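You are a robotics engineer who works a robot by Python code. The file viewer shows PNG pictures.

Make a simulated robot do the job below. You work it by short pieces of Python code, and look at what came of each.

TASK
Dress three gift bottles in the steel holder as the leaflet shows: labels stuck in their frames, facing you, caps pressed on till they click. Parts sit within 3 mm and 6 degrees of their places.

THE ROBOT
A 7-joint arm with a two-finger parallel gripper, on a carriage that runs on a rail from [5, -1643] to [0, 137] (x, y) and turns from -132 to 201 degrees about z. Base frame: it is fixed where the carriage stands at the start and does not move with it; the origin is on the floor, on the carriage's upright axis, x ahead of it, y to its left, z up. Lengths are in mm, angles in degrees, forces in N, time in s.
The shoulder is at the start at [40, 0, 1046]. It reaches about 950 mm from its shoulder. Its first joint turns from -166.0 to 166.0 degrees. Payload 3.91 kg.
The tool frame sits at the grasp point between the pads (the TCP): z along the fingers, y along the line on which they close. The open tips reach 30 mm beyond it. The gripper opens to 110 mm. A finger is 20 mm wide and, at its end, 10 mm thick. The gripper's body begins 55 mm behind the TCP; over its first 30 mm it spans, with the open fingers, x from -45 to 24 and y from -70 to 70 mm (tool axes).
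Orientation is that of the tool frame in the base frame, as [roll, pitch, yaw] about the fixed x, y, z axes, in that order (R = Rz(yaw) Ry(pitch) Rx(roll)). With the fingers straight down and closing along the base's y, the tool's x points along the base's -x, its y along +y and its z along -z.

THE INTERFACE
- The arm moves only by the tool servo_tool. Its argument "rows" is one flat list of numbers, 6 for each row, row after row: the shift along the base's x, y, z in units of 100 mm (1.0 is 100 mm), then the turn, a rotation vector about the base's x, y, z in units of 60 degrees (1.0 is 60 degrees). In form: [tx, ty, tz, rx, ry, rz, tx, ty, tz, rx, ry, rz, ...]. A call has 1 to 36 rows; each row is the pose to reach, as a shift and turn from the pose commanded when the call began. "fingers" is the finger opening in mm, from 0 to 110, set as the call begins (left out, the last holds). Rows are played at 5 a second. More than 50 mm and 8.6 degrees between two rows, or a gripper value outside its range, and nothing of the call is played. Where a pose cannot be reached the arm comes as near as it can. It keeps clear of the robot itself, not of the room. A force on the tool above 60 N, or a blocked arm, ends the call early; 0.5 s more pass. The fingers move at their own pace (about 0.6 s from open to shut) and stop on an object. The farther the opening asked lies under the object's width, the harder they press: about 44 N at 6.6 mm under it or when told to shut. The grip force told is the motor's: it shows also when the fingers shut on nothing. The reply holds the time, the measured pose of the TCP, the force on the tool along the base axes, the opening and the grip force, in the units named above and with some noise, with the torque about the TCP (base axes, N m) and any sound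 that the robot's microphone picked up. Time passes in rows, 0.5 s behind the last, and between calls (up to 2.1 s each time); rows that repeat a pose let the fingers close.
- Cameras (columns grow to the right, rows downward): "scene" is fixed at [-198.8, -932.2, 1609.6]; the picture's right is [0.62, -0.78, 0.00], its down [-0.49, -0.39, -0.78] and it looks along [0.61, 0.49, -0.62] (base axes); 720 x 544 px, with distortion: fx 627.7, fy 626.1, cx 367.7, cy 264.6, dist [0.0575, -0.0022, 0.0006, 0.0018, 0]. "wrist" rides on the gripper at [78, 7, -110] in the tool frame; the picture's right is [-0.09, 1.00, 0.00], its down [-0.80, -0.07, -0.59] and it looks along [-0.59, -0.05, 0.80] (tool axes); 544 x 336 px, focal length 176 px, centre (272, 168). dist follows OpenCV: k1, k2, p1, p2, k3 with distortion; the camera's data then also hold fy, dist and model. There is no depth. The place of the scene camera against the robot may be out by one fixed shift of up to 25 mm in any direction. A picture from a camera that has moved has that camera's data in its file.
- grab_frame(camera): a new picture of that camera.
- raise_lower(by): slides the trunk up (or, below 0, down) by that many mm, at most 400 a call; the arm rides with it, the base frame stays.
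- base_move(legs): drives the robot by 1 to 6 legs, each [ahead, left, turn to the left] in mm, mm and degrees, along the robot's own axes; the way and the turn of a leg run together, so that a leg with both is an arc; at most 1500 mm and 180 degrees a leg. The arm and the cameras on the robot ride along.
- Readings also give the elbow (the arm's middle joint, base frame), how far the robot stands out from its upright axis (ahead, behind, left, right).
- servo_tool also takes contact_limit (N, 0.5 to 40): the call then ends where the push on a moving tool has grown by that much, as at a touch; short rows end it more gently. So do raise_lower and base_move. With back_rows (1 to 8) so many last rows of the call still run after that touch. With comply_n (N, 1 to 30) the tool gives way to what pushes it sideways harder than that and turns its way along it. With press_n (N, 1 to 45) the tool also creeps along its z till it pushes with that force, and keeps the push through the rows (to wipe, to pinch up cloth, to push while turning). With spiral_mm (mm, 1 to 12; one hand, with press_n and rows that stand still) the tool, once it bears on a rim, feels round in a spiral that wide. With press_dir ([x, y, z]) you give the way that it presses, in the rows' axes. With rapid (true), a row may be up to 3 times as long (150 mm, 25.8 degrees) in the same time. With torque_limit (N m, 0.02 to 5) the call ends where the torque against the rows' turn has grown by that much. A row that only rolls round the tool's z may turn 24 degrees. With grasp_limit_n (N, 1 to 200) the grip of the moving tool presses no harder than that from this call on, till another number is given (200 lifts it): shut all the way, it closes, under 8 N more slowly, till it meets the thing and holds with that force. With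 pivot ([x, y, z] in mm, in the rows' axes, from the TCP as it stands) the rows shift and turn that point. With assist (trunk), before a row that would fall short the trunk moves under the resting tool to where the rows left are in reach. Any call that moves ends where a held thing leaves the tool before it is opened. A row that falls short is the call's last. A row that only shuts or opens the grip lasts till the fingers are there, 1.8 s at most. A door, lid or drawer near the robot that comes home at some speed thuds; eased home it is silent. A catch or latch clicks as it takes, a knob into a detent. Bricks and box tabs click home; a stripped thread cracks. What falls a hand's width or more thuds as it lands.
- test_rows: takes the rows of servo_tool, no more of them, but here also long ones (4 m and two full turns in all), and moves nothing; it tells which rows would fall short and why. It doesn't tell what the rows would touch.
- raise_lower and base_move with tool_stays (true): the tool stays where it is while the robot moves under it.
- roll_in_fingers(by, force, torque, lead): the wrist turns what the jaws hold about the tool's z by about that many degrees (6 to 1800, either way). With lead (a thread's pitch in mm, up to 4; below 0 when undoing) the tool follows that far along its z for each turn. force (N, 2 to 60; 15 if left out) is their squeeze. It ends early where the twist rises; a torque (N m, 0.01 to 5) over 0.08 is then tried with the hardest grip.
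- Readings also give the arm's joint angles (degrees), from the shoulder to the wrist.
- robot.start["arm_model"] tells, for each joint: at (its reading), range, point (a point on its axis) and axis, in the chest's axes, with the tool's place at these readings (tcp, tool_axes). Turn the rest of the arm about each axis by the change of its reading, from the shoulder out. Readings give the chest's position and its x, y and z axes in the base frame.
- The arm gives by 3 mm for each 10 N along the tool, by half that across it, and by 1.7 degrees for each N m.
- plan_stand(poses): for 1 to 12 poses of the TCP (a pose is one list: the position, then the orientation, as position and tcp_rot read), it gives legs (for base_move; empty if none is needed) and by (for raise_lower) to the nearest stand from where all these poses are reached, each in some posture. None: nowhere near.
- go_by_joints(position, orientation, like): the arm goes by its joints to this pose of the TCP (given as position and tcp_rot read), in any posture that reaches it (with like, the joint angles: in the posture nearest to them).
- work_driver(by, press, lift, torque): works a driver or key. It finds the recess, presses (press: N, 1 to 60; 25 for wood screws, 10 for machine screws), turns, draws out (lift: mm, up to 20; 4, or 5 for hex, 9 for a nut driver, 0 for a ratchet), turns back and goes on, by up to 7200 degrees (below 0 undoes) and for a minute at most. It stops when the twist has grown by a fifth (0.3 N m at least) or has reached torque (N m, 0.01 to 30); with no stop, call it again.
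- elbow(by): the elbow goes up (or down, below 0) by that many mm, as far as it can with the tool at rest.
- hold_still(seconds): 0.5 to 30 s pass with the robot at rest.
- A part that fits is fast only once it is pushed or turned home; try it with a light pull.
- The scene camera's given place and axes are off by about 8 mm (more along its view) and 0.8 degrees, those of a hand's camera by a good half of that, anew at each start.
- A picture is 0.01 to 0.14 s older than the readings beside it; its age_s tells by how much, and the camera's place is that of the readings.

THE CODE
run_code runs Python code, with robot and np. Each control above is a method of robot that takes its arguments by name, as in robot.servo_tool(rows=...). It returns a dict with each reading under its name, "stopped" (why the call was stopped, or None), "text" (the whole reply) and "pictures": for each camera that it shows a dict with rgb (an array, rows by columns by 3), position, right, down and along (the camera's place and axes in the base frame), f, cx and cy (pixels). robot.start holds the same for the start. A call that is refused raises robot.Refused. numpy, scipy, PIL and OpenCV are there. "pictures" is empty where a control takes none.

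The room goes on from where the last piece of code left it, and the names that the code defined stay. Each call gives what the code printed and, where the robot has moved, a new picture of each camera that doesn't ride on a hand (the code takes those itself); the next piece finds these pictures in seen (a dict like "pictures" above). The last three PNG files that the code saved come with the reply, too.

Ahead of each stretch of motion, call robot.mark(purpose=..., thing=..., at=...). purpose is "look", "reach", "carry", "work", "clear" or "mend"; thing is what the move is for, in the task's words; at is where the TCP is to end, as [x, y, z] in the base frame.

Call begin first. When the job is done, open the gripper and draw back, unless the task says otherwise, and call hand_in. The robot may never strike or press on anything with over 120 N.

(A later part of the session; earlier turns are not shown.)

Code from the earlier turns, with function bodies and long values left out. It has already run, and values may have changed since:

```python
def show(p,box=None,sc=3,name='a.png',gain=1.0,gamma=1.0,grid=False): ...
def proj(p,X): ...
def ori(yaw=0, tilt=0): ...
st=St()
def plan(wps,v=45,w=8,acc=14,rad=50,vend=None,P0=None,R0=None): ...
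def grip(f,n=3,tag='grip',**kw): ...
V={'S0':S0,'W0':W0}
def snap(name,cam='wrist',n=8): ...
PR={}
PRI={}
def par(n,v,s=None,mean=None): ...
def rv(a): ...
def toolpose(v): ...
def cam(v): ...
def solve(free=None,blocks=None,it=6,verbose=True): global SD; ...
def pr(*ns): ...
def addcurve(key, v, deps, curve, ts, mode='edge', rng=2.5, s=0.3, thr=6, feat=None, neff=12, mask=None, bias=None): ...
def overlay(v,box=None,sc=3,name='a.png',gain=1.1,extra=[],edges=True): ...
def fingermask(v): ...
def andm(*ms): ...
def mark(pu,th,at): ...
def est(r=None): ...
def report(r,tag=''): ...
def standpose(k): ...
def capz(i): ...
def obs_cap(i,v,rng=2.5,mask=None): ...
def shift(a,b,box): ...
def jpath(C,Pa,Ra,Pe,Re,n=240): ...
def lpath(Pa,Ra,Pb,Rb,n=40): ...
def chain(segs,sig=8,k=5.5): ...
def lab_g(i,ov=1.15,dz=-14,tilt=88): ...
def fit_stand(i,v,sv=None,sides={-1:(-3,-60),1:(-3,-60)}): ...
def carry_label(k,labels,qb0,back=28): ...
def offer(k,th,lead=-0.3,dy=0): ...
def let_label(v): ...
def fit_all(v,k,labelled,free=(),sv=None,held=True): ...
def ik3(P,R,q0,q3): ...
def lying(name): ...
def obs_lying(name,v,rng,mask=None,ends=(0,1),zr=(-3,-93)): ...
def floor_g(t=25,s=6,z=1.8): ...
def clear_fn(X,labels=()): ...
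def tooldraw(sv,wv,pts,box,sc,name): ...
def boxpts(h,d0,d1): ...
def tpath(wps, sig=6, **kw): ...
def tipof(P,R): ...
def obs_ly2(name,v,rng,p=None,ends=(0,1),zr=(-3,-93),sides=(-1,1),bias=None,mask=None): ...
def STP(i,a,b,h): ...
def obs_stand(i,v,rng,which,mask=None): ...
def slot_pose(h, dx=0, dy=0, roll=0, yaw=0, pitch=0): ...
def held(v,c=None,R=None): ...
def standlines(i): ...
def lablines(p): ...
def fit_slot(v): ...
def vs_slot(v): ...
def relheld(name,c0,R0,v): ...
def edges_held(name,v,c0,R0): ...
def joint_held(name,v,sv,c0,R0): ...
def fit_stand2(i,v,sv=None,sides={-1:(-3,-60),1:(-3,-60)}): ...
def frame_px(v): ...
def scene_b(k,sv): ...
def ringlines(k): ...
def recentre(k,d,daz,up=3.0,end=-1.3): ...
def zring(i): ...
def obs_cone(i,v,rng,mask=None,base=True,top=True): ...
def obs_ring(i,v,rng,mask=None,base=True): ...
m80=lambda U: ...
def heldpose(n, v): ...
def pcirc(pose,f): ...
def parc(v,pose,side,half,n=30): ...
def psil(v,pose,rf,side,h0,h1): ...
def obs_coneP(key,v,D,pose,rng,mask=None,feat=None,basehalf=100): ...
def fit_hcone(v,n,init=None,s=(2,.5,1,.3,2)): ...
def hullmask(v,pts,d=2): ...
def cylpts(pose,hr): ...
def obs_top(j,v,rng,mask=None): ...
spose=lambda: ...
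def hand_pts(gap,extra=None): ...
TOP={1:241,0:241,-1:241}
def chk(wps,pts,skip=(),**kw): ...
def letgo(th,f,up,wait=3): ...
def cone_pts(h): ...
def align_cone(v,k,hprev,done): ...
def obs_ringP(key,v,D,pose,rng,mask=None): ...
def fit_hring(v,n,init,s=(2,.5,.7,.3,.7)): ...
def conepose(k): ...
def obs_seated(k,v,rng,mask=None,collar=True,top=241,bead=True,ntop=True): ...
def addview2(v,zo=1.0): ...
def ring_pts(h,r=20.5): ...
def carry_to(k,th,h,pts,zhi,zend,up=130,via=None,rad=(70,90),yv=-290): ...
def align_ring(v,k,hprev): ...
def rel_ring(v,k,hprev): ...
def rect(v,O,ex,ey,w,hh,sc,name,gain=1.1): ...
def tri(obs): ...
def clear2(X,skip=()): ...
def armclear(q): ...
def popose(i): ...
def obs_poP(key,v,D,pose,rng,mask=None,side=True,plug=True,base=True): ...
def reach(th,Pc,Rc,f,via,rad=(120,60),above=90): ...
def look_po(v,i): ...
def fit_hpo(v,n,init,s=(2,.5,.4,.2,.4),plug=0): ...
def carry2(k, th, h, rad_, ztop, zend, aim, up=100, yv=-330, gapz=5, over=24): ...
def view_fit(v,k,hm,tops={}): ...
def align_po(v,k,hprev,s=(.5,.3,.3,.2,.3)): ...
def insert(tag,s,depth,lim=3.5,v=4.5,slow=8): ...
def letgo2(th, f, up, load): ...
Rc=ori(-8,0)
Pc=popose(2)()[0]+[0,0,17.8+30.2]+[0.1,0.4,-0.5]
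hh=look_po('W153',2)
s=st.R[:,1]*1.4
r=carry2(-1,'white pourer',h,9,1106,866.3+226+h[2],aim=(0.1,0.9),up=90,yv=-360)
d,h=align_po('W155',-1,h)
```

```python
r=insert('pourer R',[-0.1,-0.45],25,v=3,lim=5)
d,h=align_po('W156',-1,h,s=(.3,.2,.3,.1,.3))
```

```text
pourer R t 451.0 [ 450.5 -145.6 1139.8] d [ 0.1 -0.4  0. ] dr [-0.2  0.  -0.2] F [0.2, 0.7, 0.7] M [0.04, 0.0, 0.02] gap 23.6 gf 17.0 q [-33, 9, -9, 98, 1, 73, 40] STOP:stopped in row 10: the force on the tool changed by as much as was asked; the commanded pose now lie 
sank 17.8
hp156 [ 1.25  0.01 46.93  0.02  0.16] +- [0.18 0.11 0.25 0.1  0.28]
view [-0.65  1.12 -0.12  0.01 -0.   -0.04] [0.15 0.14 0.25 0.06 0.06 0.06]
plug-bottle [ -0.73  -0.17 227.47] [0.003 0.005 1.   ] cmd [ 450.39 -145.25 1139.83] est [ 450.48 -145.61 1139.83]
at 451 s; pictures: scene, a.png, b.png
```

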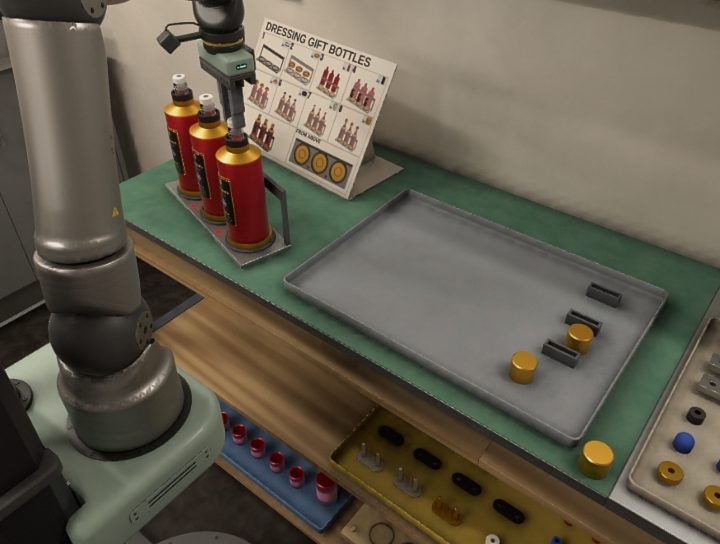

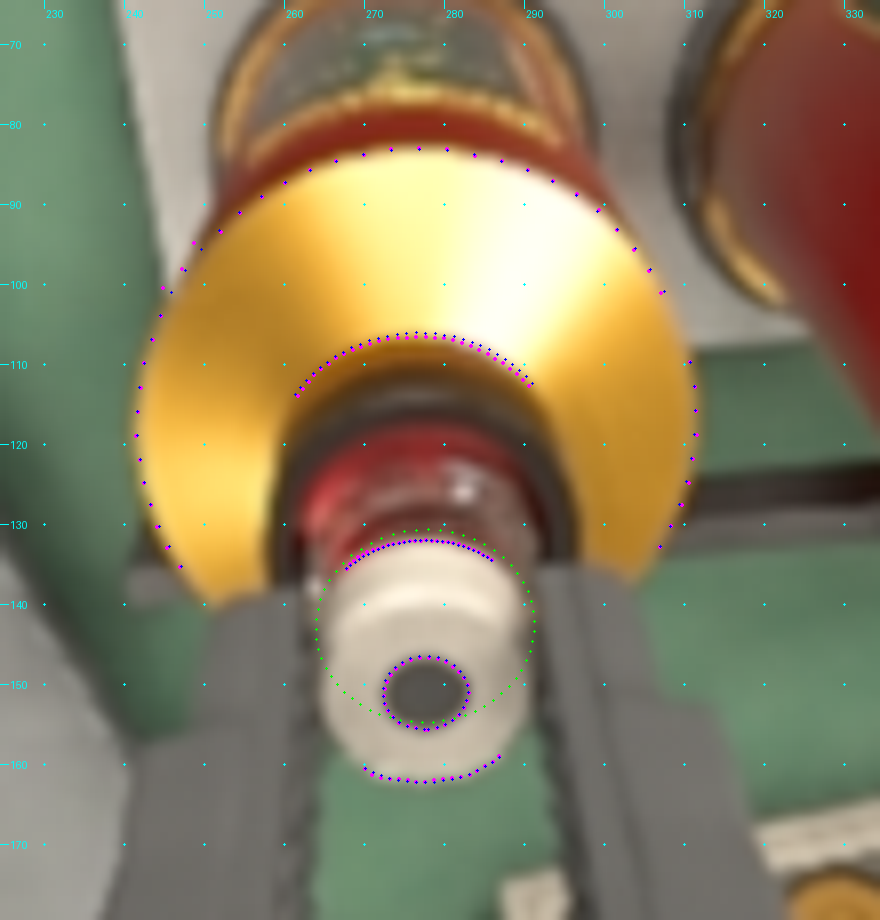

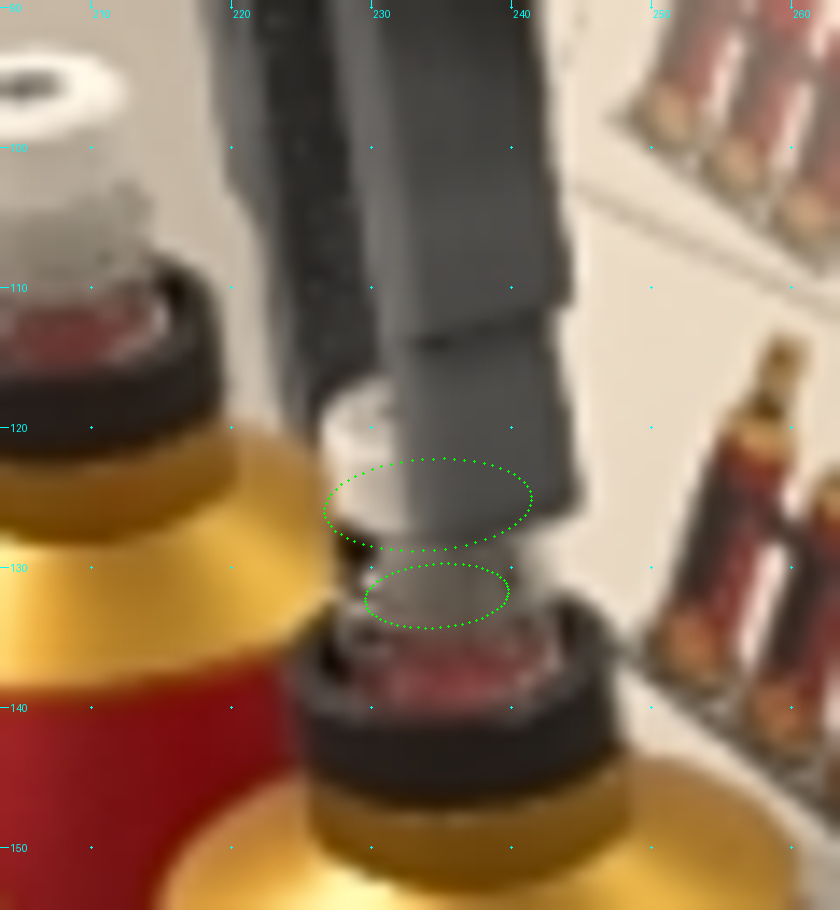

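```python
letgo('white pourer',42,32)
TOP[-1]=253
snap('W157');addview2('W157');snap('S157','scene');show(V['S157'],(145,60,275,180),8,'b.png')
def seated_po(k):
    return lambda:(standpose(k)()[0]+PR['kp%d'%k][:3],rv(np.r_[PR['kp%d'%k][3:],0]))
for k in(-1,0,1): par('kp%d'%k,[0,0,226,0,0],[1,1,2,1,1])
for v,k in(('W147',1),('W152',0),('W157',-1)): view_fit(v,k,None,tops={-1:254,0:254,1:254})
for rng in(2.5,1.5):
    for v,ks in(('W147',(1,)),('W152',(1,0)),('W157',(0,-1)),('S157',(1,0,-1))):
        for k in ks: obs_poP('kp%d'%k,v,['kp%d'%k],seated_po(k),rng,side=0,plug=0)
    solve(free=['kp1','kp0','kp-1'],verbose=False)
pr('kp1','kp0','kp-1');overlay('W157',(220,65,440,175),6,'a.png')
```

```text
clear t 452.8 [ 449.7 -144.7 1172.2] d [-0.7  0.6  0.4] dr [-0.2  0.  -0.2] F [-0.4, -0.5, 0.0] M [0.0, 0.03, -0.01] gap 41.6 gf 0.0 q [-33, 8, -9, 94, 1, 77, 40]  
view [ 0.34 -0.05  0.2   0.   -0.   -0.02] [0.17 0.18 0.3  0.06 0.06 0.06]
view [ 0.4   0.76  0.17  0.01 -0.01 -0.08] [0.15 0.16 0.2  0.06 0.06 0.04]
view [-0.83  0.82 -0.53 -0.    0.   -0.04] [0.18 0.18 0.3  0.06 0.06 0.06]
kp1 [  0.55  -0.27 225.12  -0.18   0.12] +- [0.32 0.32 0.17 0.7  0.7 ]
kp0 [  0.65  -0.79 225.23  -0.04  -0.05] +- [0.32 0.32 0.17 0.7  0.69]
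kp-1 [  0.6   -0.65 225.22  -0.03   0.34] +- [0.36 0.35 0.19 0.79 0.79]
at 453 s; pictures: scene, b.png, a.png
```

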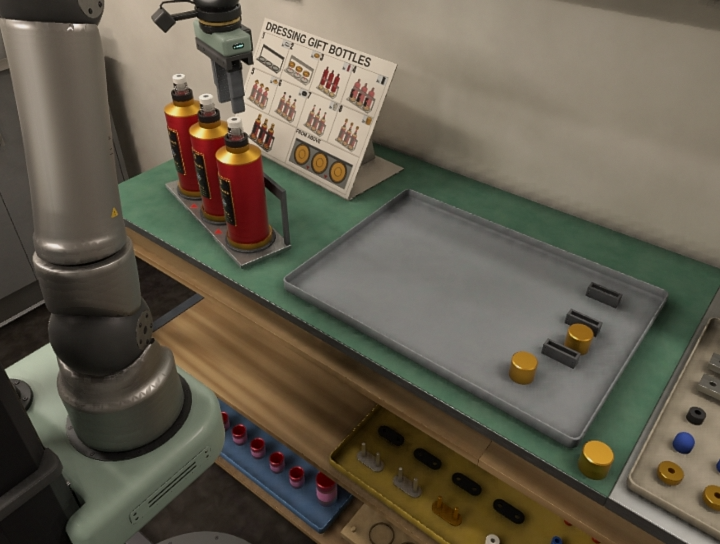

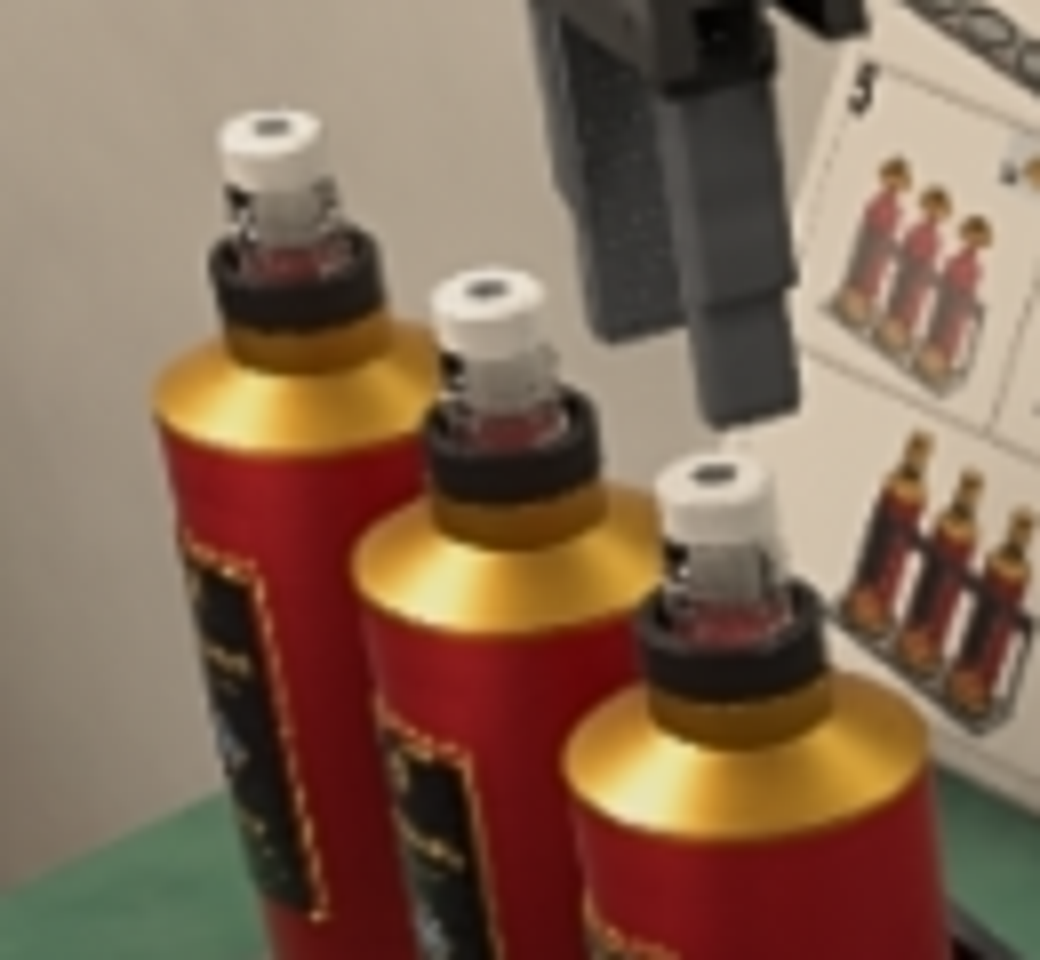

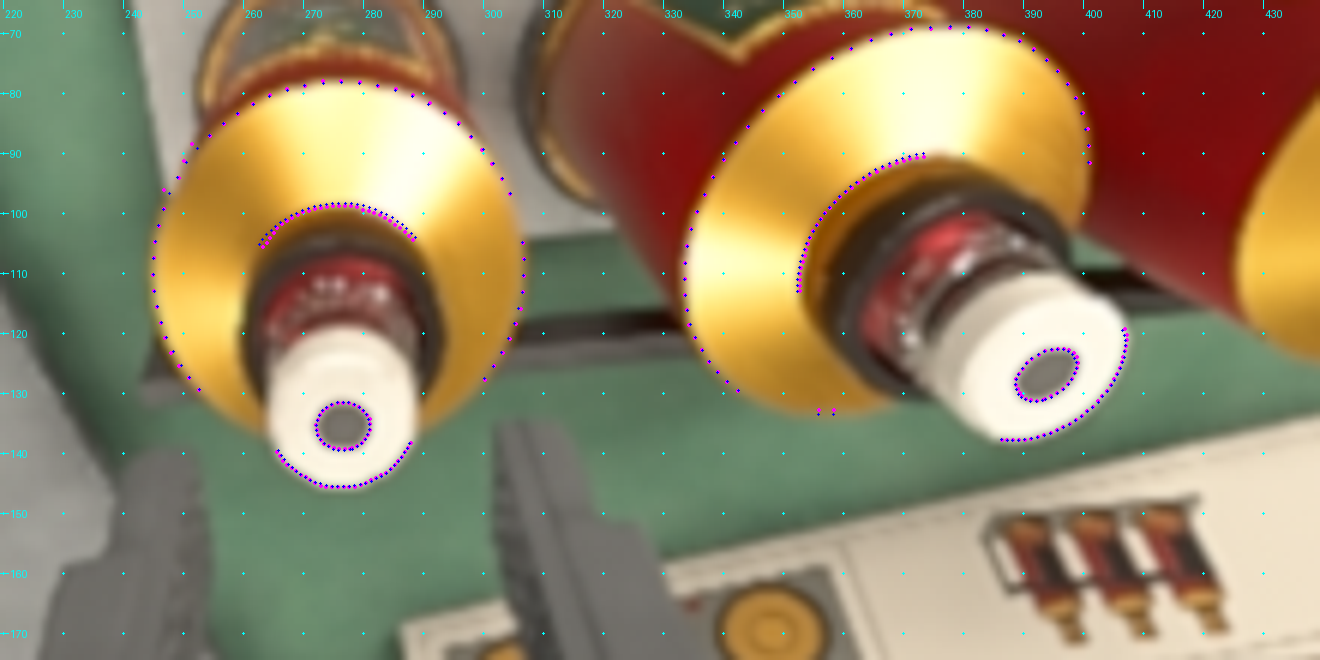

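```python
def cappose(i): return lambda:(np.r_[PR['cap%d'%i],capz(i)],np.eye(3))
def obs_capP(key,v,D,pose,rng,mask=None,base=True):
    m=andm(fingermask(v),mask,lambda U:U[:,0]>-1);G=lambda:PR['capd'];D=D+['capd']
    if base: addcurve(key+'base',v,D,pcirc(pose,lambda:(.3,G()[0])),parc(v,pose,'near',65),'edge',rng,mask=m,neff=6,thr=3)
    addcurve(key+'top',v,D,pcirc(pose,lambda:(G()[1]-.3,G()[0]-.2)),parc(v,pose,'far',75),'edge',rng,mask=m,neff=6,thr=3)
def look_cap(v,i):
    snap(v);addview2(v)
    for rng in(3.5,1.8):
        obs_capP('cap%d'%i,v,['cap%d'%i,'ztray','ztab'],cappose(i),rng);solve(free=['v_'+v],verbose=False)
    print((PR['v_'+v]-PRI['v_'+v][0]).round(2));P_,R_=toolpose(v);hh=R_.T@(cappose(i)()[0]-P_);print('cap in tool',hh.round(2))
    overlay(v,(225,105,335,195),9,'a.png');return hh
print(capz(0),capz(1),capz(2))
Rc=ori(-16,0);Pc=cappose(0)()[0]+[0,0,10+30.2]+[0.,0.9,-0.5]
r=reach('gold cap',Pc,Rc,54,(455,-320,1170),rad=(150,60))
hh=look_cap('W158',0);show(V['W158'],None,2,'c.png')
```

```text
855.3365035809749 855.3365035809749 851.7871343748693
20 rows {'b-1': (np.float64(22.0), [452.0, -204.0, 1171.0]), 'b0': (np.float64(61.0), [450.0, -145.0, 1172.0]), 'b1': (np.float64(170.0), [450.0, -145.0, 1172.0]), 'rail': (np.float64(147.0), [454.0, -280.0, 1163.0]), 'leaf': (np.float64(261.0), [461.0, -532.0, 1074.0])}
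at gold cap t 457.1 [ 468.9 -731.1  895. ] d [ 1.4 -1.2 -0. ] dr [0.  0.1 0.2] F [0.2, 0.4, -0.3] M [0.01, 0.02, -0.02] gap 53.8 gf 0.1 q [25, 45, -26, 88, 23, 52, -43]  
[-0.73  0.7   0.    0.01 -0.    0.  ]
cap in tool [ 0.65  0.7  40.69]
at 457 s; pictures: scene, a.png, c.png
```

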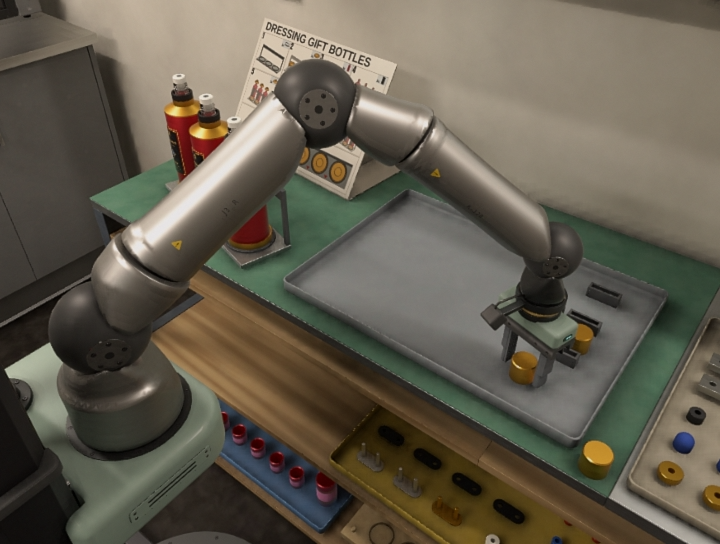

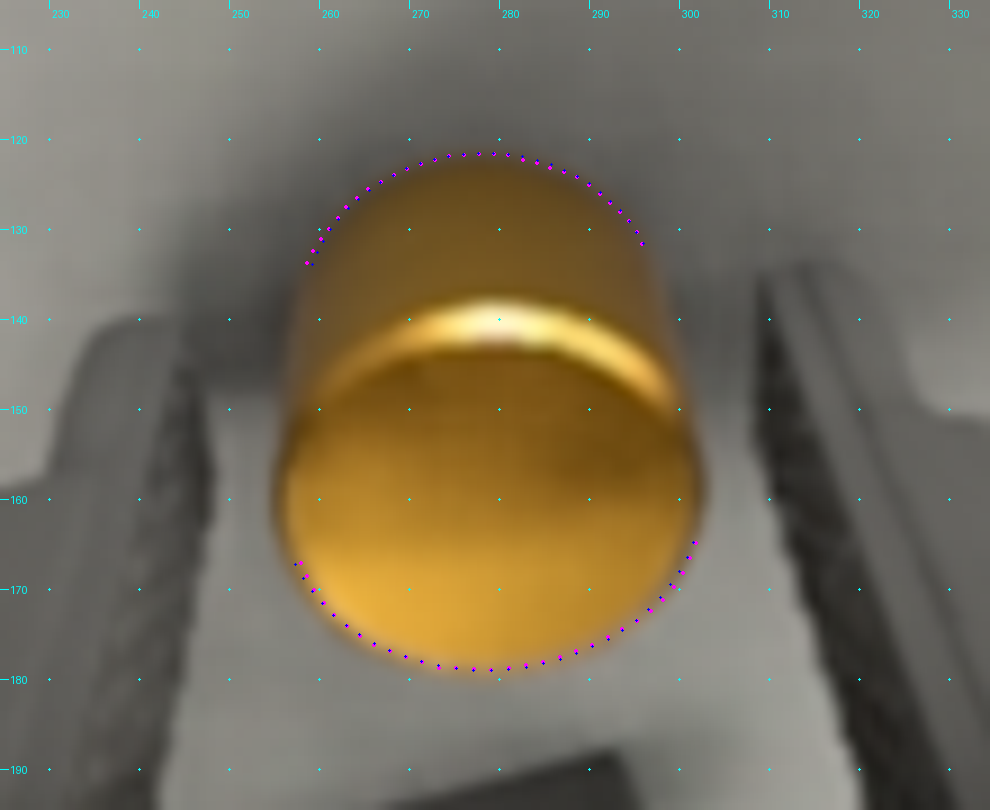

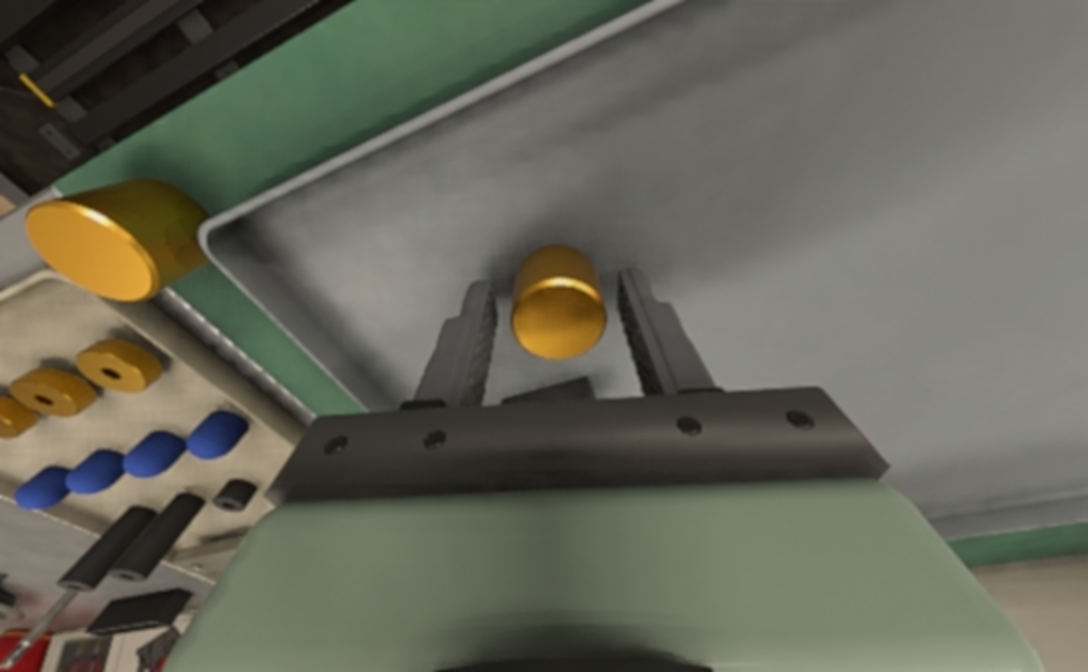

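```python
def fit_hcap(v,n,init,s=(2,.5,.4,.2,.4),base=True):
    par(n,init,s)
    for rng in(2.5,1.5):
        obs_capP(n,v,[n],lambda:heldpose(n,v),rng,base=base);solve(free=[n],verbose=False)
    pr(n)
def align_cap(v,k,hprev,s=(.5,.3,.3,.2,.3),base=True):
    snap(v);addview2(v);n='hc'+v[1:];fit_hcap(v,n,hprev,s=s,base=base)
    hm=hullmask(v,cylpts(lambda:heldpose(n,v),[(0,19),(35,19)]));view_fit(v,k,hm,tops={-1:258,0:258,1:258})
    Ck,Rk=heldpose(n,v);c=standpose(k)()[0];print('cap-bottle',(Ck-c).round(2),Rk[:,2].round(3),'cmd',st.P.round(2),'est',est().round(2))
    overlay(v,(225,65,335,190),7,'a.png')
    sv='S'+v[1:];snap(sv,'scene');u=proj(cam(sv),c+[0,0,240])[0].round().astype(int)
    overlay(sv,(u[0]-30,u[1]-40,u[0]+30,u[1]+30),13,'b.png',extra=cylpts(standpose(k),[(220.3,20)])+cylpts(lambda:(Ck,Rk),[(0,18.7)]))
    return Ck-c,PR[n]
r=grip(0,5,grasp_limit_n=42);assert 33<r['finger_gap']<39
snap('W159');addview2('W159');fit_hcap('W159','hc159',[hh[0],0,hh[2],0,0]);h=PR['hc159']
r=carry2(1,'gold cap',h,19,1118.3,866.3+221+h[2],aim=(0.5,1.4),up=100,over=22)
d,h=align_cap('W160',1,h)
```

```text
grip t 458.5 [ 468.9 -731.1  895.1] d [ 1.1 -0.9  0. ] dr [0.  0.1 0.1] F [-0.3, -0.2, 0.2] M [0.01, -0.04, -0.01] gap 37.4 gf 44.3 q [25, 45, -26, 88, 23, 52, -43]  ['mean force: [0.14, 0.07, -0.01]']
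hc159 [ 0.56  0.03 40.74  0.01 -0.01] +- [0.2  0.16 0.3  0.2  0.38]
26 rows {'b-1': (np.float64(27.0), [500.0, -148.0, 1184.0]), 'b0': (np.float64(22.0), [508.0, -3.0, 1182.0]), 'rail': (np.float64(138.0), [513.0, 77.0, 1164.0]), 'leaf': (np.float64(255.0), [481.0, -501.0, 1105.0])}
over 1 t 464.1 [ 513.7   77.3 1163.9] d [ 0.8 -0.1 -0.2] dr [ 0.1 -0.1  0.1] F [-0.6, 0.2, -1.1] M [0.0, 0.02, -0.03] gap 37.4 gf 44.1 q [-46, 39, -9, 49, 6, 92, 55]  
hc160 [ 0.7   0.04 40.54  0.03  0.1 ] +- [0.2  0.15 0.25 0.2  0.29]
view [-0.71  1.23 -0.35  0.02 -0.   -0.05] [0.16 0.18 0.29 0.06 0.06 0.06]
cap-bottle [  0.39   1.38 257.69] [-0.    -0.001  1.   ] cmd [ 513.05   77.37 1164.  ] est [ 513.68   77.33 1163.89]
at 464 s; pictures: scene, a.png, b.png
```

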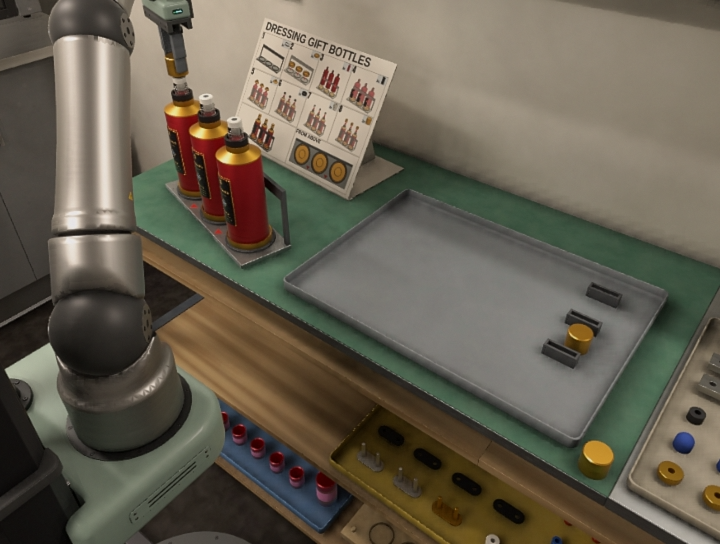

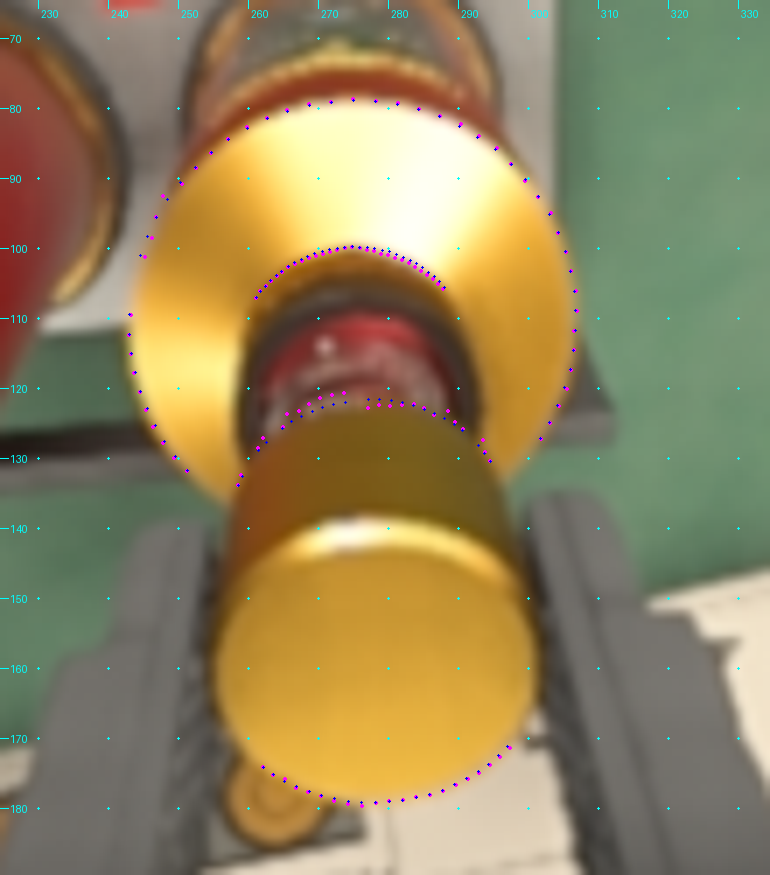

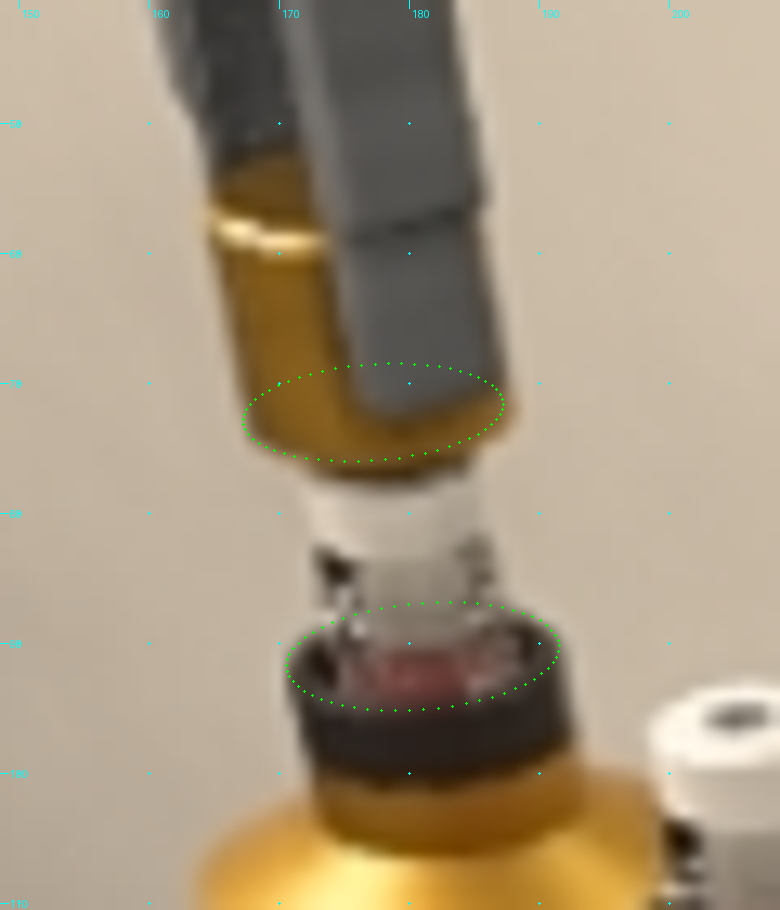

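```python
r=insert('cap L',[-0.25,-1.1],41,v=4.5,lim=4,slow=14)
print(r['text'][-300:])
d,h=align_cap('W161',1,h,s=(.3,.2,.3,.1,.3))
```

```text
cap L t 467.2 [ 513.    76.8 1128.9] d [0.2 0.5 0. ] dr [0.1 0.  0.1] F [-0.5, -0.2, -1.8] M [0.04, 0.09, 0.04] gap 37.4 gf 44.0 q [-46, 38, -9, 56, 6, 86, 54] STOP:stopped in row 13: the force on the tool changed by as much as was asked; the commanded pose now lie ['heard: snap']
sank 35.1
 685.0, 1516.0]
chest position: [1.7, -338.7, 1047.1]
chest axes: [[1.0, -0.0007, -0.0001], [0.0007, 1.0, -0.0001], [0.0001, 0.0001, 1.0]]
heard: snap
stopped in row 13: the force on the tool changed by as much as was asked; the commanded pose now lies on the row's line, as far along as the tool got
hc161 [ 0.8   0.05 40.46  0.04  0.15] +- [0.16 0.13 0.23 0.1  0.29]
view [-1.12  1.01  0.15  0.    0.    0.02] [0.13 0.14 0.25 0.06 0.06 0.06]
cap-bottle [ -0.88   0.68 223.28] [ 0.002 -0.002  1.   ] cmd [ 512.8    76.27 1128.9 ] est [ 512.99   76.8  1128.9 ]
at 467 s; pictures: scene, a.png, b.png
```

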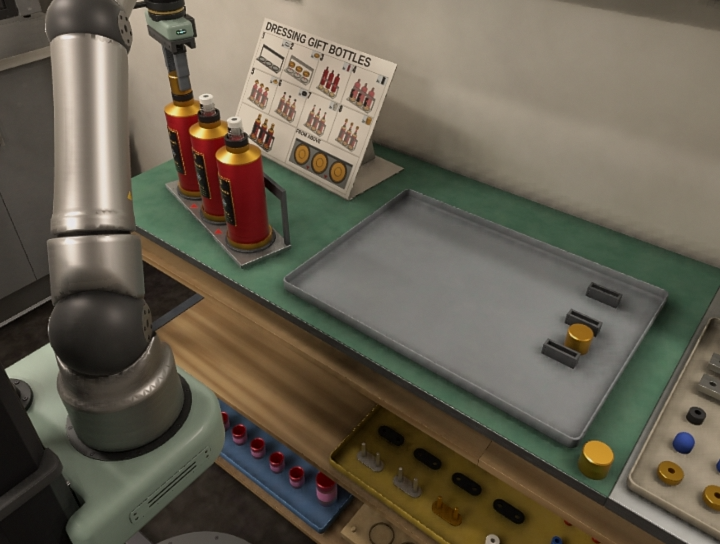

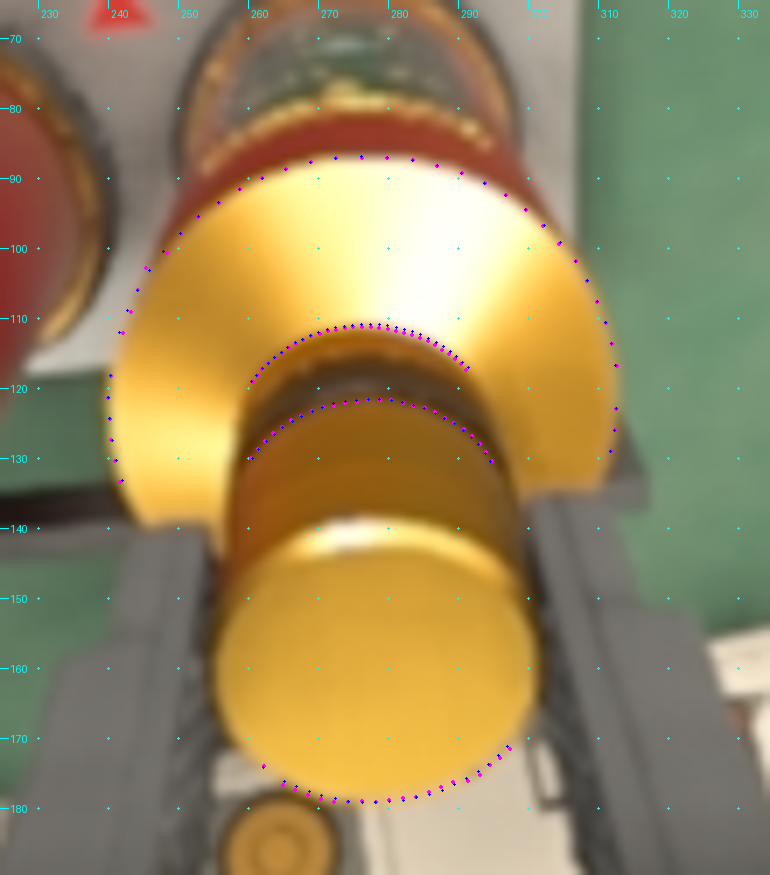

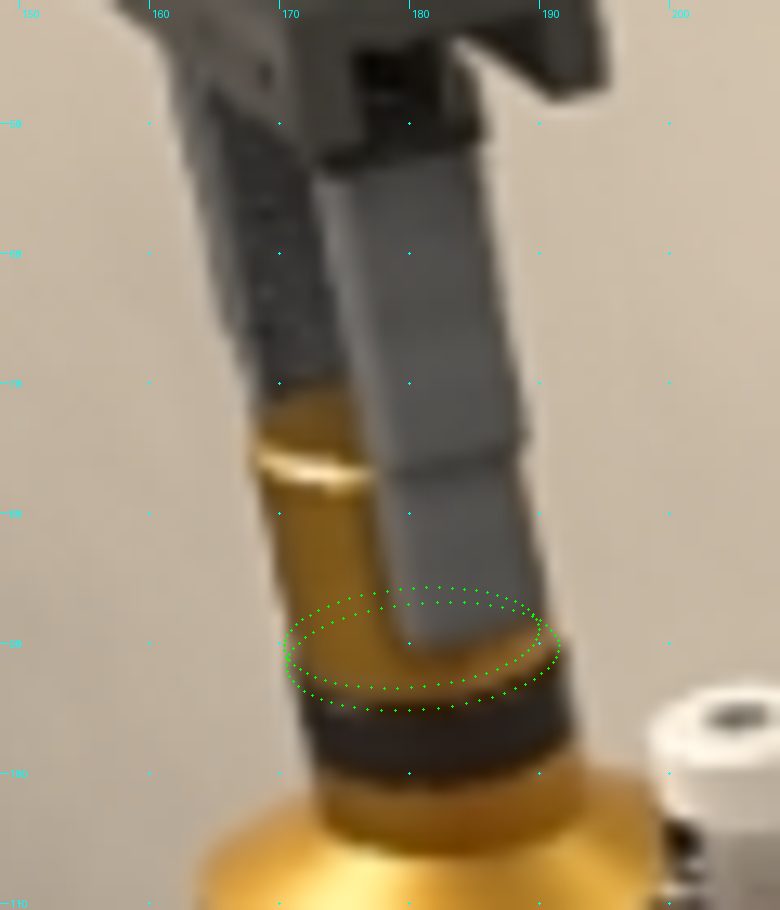

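```python
mark('work','gold cap',st.P-[0,0,1])
r=robot.servo_tool(rows=[0.]*6*5,press_n=15.);report(r,'press')
snap('W162');addview2('W162');print('cone shift',shift('W161','W162',(245,80,310,118)),'cap shift',shift('W161','W162',(262,135,295,182)))
d,h2=align_cap('W162',1,h,s=(.3,.2,.5,.1,.3))
```

```text
press t 468.4 [ 512.6   76.2 1127.5] d [-0.2 -0.  -1.4] dr [ 0.3 -0.2  0.1] F [0.4, 2.6, 15.7] M [-0.03, 0.07, -0.01] gap 37.4 gf 44.4 q [-46, 38, -9, 56, 6, 85, 54]  ['mean force: [-0.34, 1.97, 13.15]']
cone shift [-0.08 -0.19] cap shift [0.06 0.01]
hc162 [ 0.91  0.06 40.32  0.04  0.2 ] +- [0.18 0.13 0.3  0.1  0.29]
view [-0.85  1.01  1.3  -0.02  0.02 -0.03] [0.13 0.15 0.26 0.06 0.06 0.06]
cap-bottle [ -0.99   0.32 223.2 ] [ 0.    -0.006  1.   ] cmd [ 512.8    76.27 1128.9 ] est [ 512.6    76.24 1127.53]
at 468 s; pictures: scene, a.png, b.png
```

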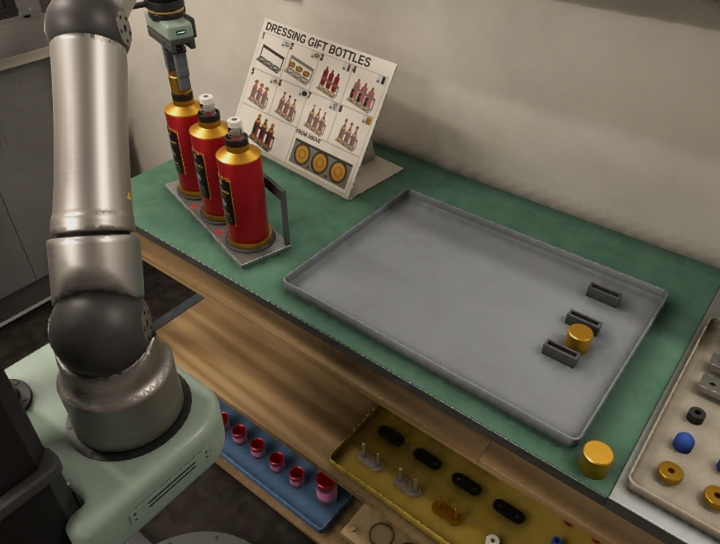

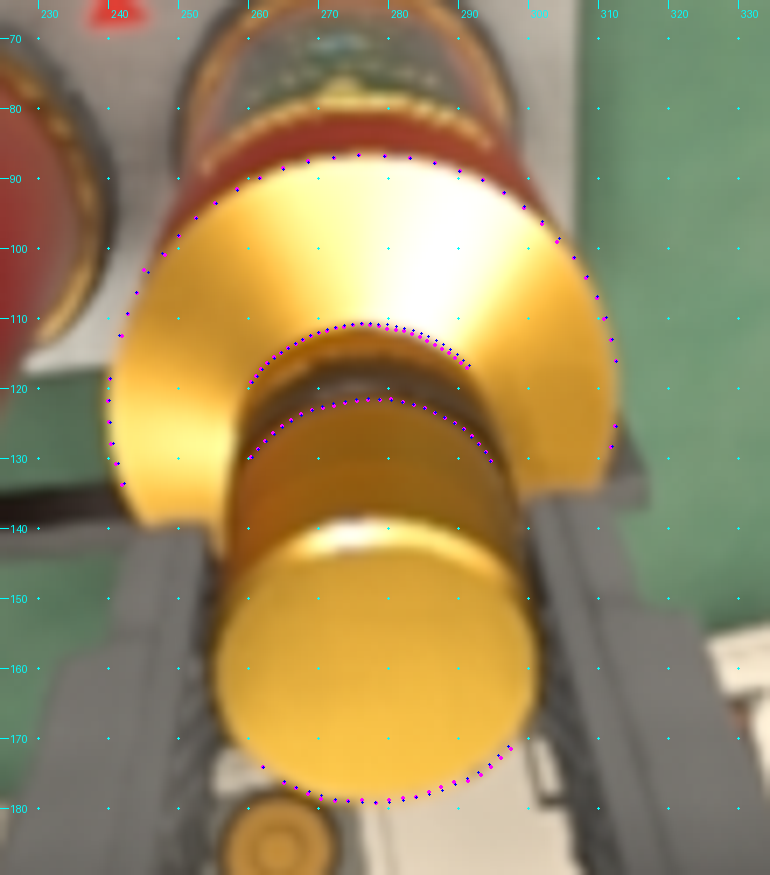

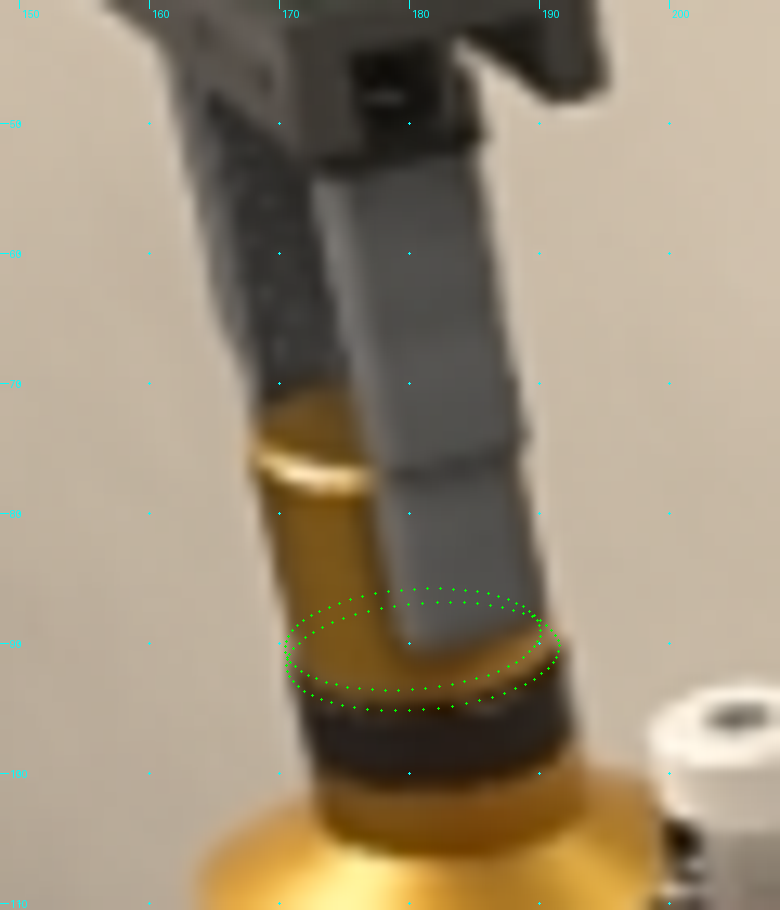

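```python
def zrows(zs): return np.array([[0,0,z/100,0,0,0] for z in zs]).ravel().tolist()
r=robot.servo_tool(rows=zrows([2,4,5.4,6.1,6.1,6.1,6.1]));report(r,'pull')
snap('W163');addview2('W163');print('cone shift',shift('W162','W163',(245,80,310,118)),'cap shift',shift('W162','W163',(262,135,295,182)),'plate',shift('W162','W163',(215,50,305,75)))
snap('S163','scene');print('scene cap',shift('S162','S163',(166,70,178,94)),'scene cone',shift('S162','S163',(162,100,196,120)))
```

```text
pull t 469.9 [ 513.1   76.2 1128.3] d [ 0.3 -0.1 -0.6] dr [ 0.3 -0.1  0.1] F [-1.6, 1.0, 2.6] M [0.07, 0.02, 0.02] gap 37.4 gf 43.5 q [-46, 38, -9, 56, 6, 86, 54]  ['mean force: [-0.89, 1.41, 2.0]']
cone shift [ 0.1  -0.04] cap shift [0.04 0.02] plate [ 0.   -0.12]
scene cap [ 0.43 -0.24] scene cone [ 0.3 -0.1]
at 470 s; pictures: scene
```

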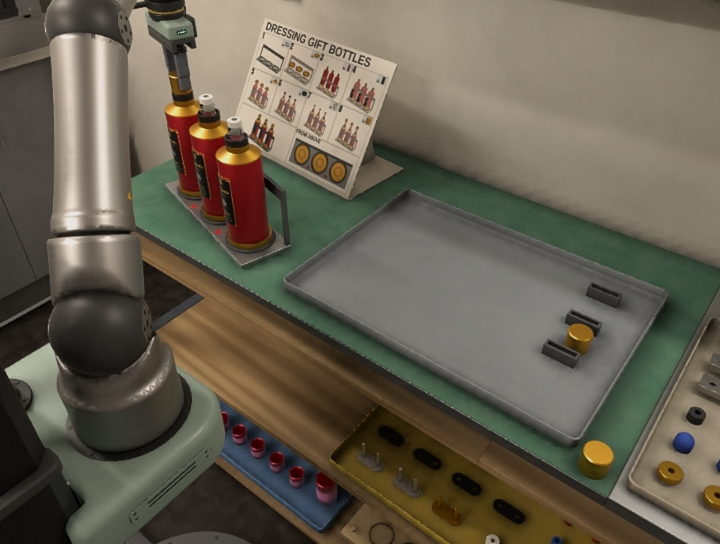

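```python
r=robot.servo_tool(rows=zrows([1.3,2.1,2.1,2.1,2.1]));report(r,'pull')
snap('W164');addview2('W164');print('cone shift',shift('W162','W164',(245,80,310,118)),'cap shift',shift('W162','W164',(262,135,295,182)),'plate',shift('W162','W164',(215,50,305,75)))
snap('S164','scene');print('scene cap',shift('S162','S164',(166,70,178,94)),'scene cone',shift('S162','S164',(162,100,196,120)))
```

```text
pull t 471.0 [ 513.1   76.4 1129. ] d [0.3 0.2 0.1] dr [ 0.2 -0.1  0.1] F [-0.4, 0.2, -2.9] M [0.14, 0.05, 0.0] gap 37.4 gf 43.5 q [-46, 38, -9, 56, 6, 86, 54]  ['mean force: [-0.27, 1.16, -1.92]']
cone shift [ 0.11 -0.08] cap shift [0.06 0.01] plate [-0.01 -0.23]
scene cap [ 0.69 -0.3 ] scene cone [ 0.5  -0.17]
at 471 s; pictures: scene
```

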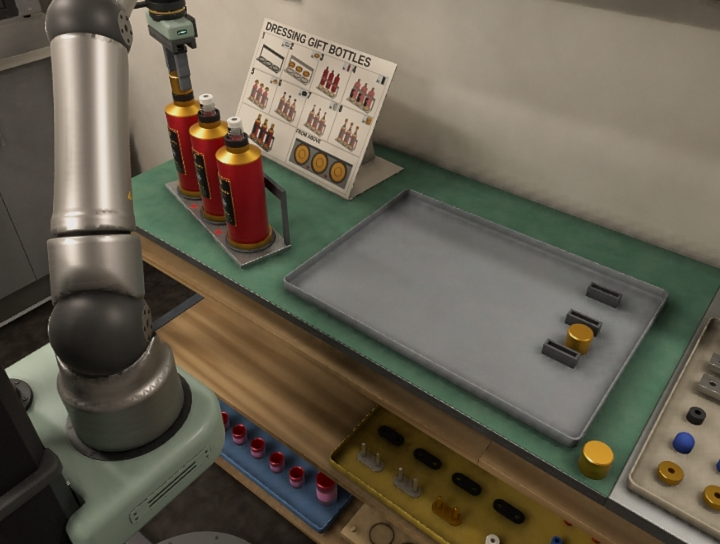

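```python
def letgo3(th,f,up,pull):
    # after a light pull: the command lies 'pull' mm above the tool
    z=est()[2];P=np.r_[st.P[:2],z+up];mark('clear',th,P)
    st.P=np.r_[st.P[:2],z];rows,_,_=plan([P],v=30);rows[:,2]-=pull/100
    rows=np.vstack([[[0,0,-pull/100,0,0,0]]*4,rows])
    r=robot.servo_tool(rows=rows.ravel().tolist(),fingers=float(f));assert not r['stopped'];st.P=P;report(r,'clear');st.P[2]=.5*(P[2]+est()[2]);return r
r=letgo3('gold cap',54,48,1.2)
TOP[1]=258
snap('W165');addview2('W165');snap('S165','scene');show(V['S165'],(145,50,275,250),5,'b.png')
print('bottle shift since before the cap',shift('S157','S165',(162,100,192,120)),'low',shift('S157','S165',(166,125,190,185)))
Rc=ori(-10,0);Pc=cappose(1)()[0]+[0,0,10+30.2]+[0.,0.9,-0.5]
r=reach('gold cap',Pc,Rc,54,(535,-320,1175),rad=(150,60))
hh=look_cap('W166',1);show(V['W166'],None,2,'c.png')
```

```text
clear t 473.0 [ 512.4   76.6 1175.1] d [-0.4  0.3 -1.9] dr [ 0.1 -0.1  0.1] F [0.1, 0.2, 0.0] M [0.02, -0.01, 0.04] gap 54.4 gf 0.1 q [-45, 39, -9, 47, 6, 94, 55]  
bottle shift since before the cap [0.06 0.01] low [ 0.05 -0.09]
26 rows {'b-1': (np.float64(43.0), [523.0, -112.0, 1176.0]), 'b0': (np.float64(27.0), [518.0, -13.0, 1176.0]), 'b1': (np.float64(22.0), [516.0, 18.0, 1176.0]), 'rail': (np.float64(156.0), [534.0, -288.0, 1166.0]), 'leaf': (np.float64(207.0), [550.0, -478.0, 1108.0])}
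at gold cap t 478.6 [ 579.1 -769.4  893.9] d [-0.1  0.4 -1.1] dr [ 0.1 -0.1 -0.3] F [0.2, -0.6, -0.2] M [0.03, -0.03, 0.02] gap 54.4 gf 0.1 q [31, 60, -19, 55, 18, 67, -37]  
[-0.36  1.46  0.1   0.01  0.    0.  ]
cap in tool [-0.81 -1.36 39.69]
at 479 s; pictures: scene, b.png, a.png, c.png
```

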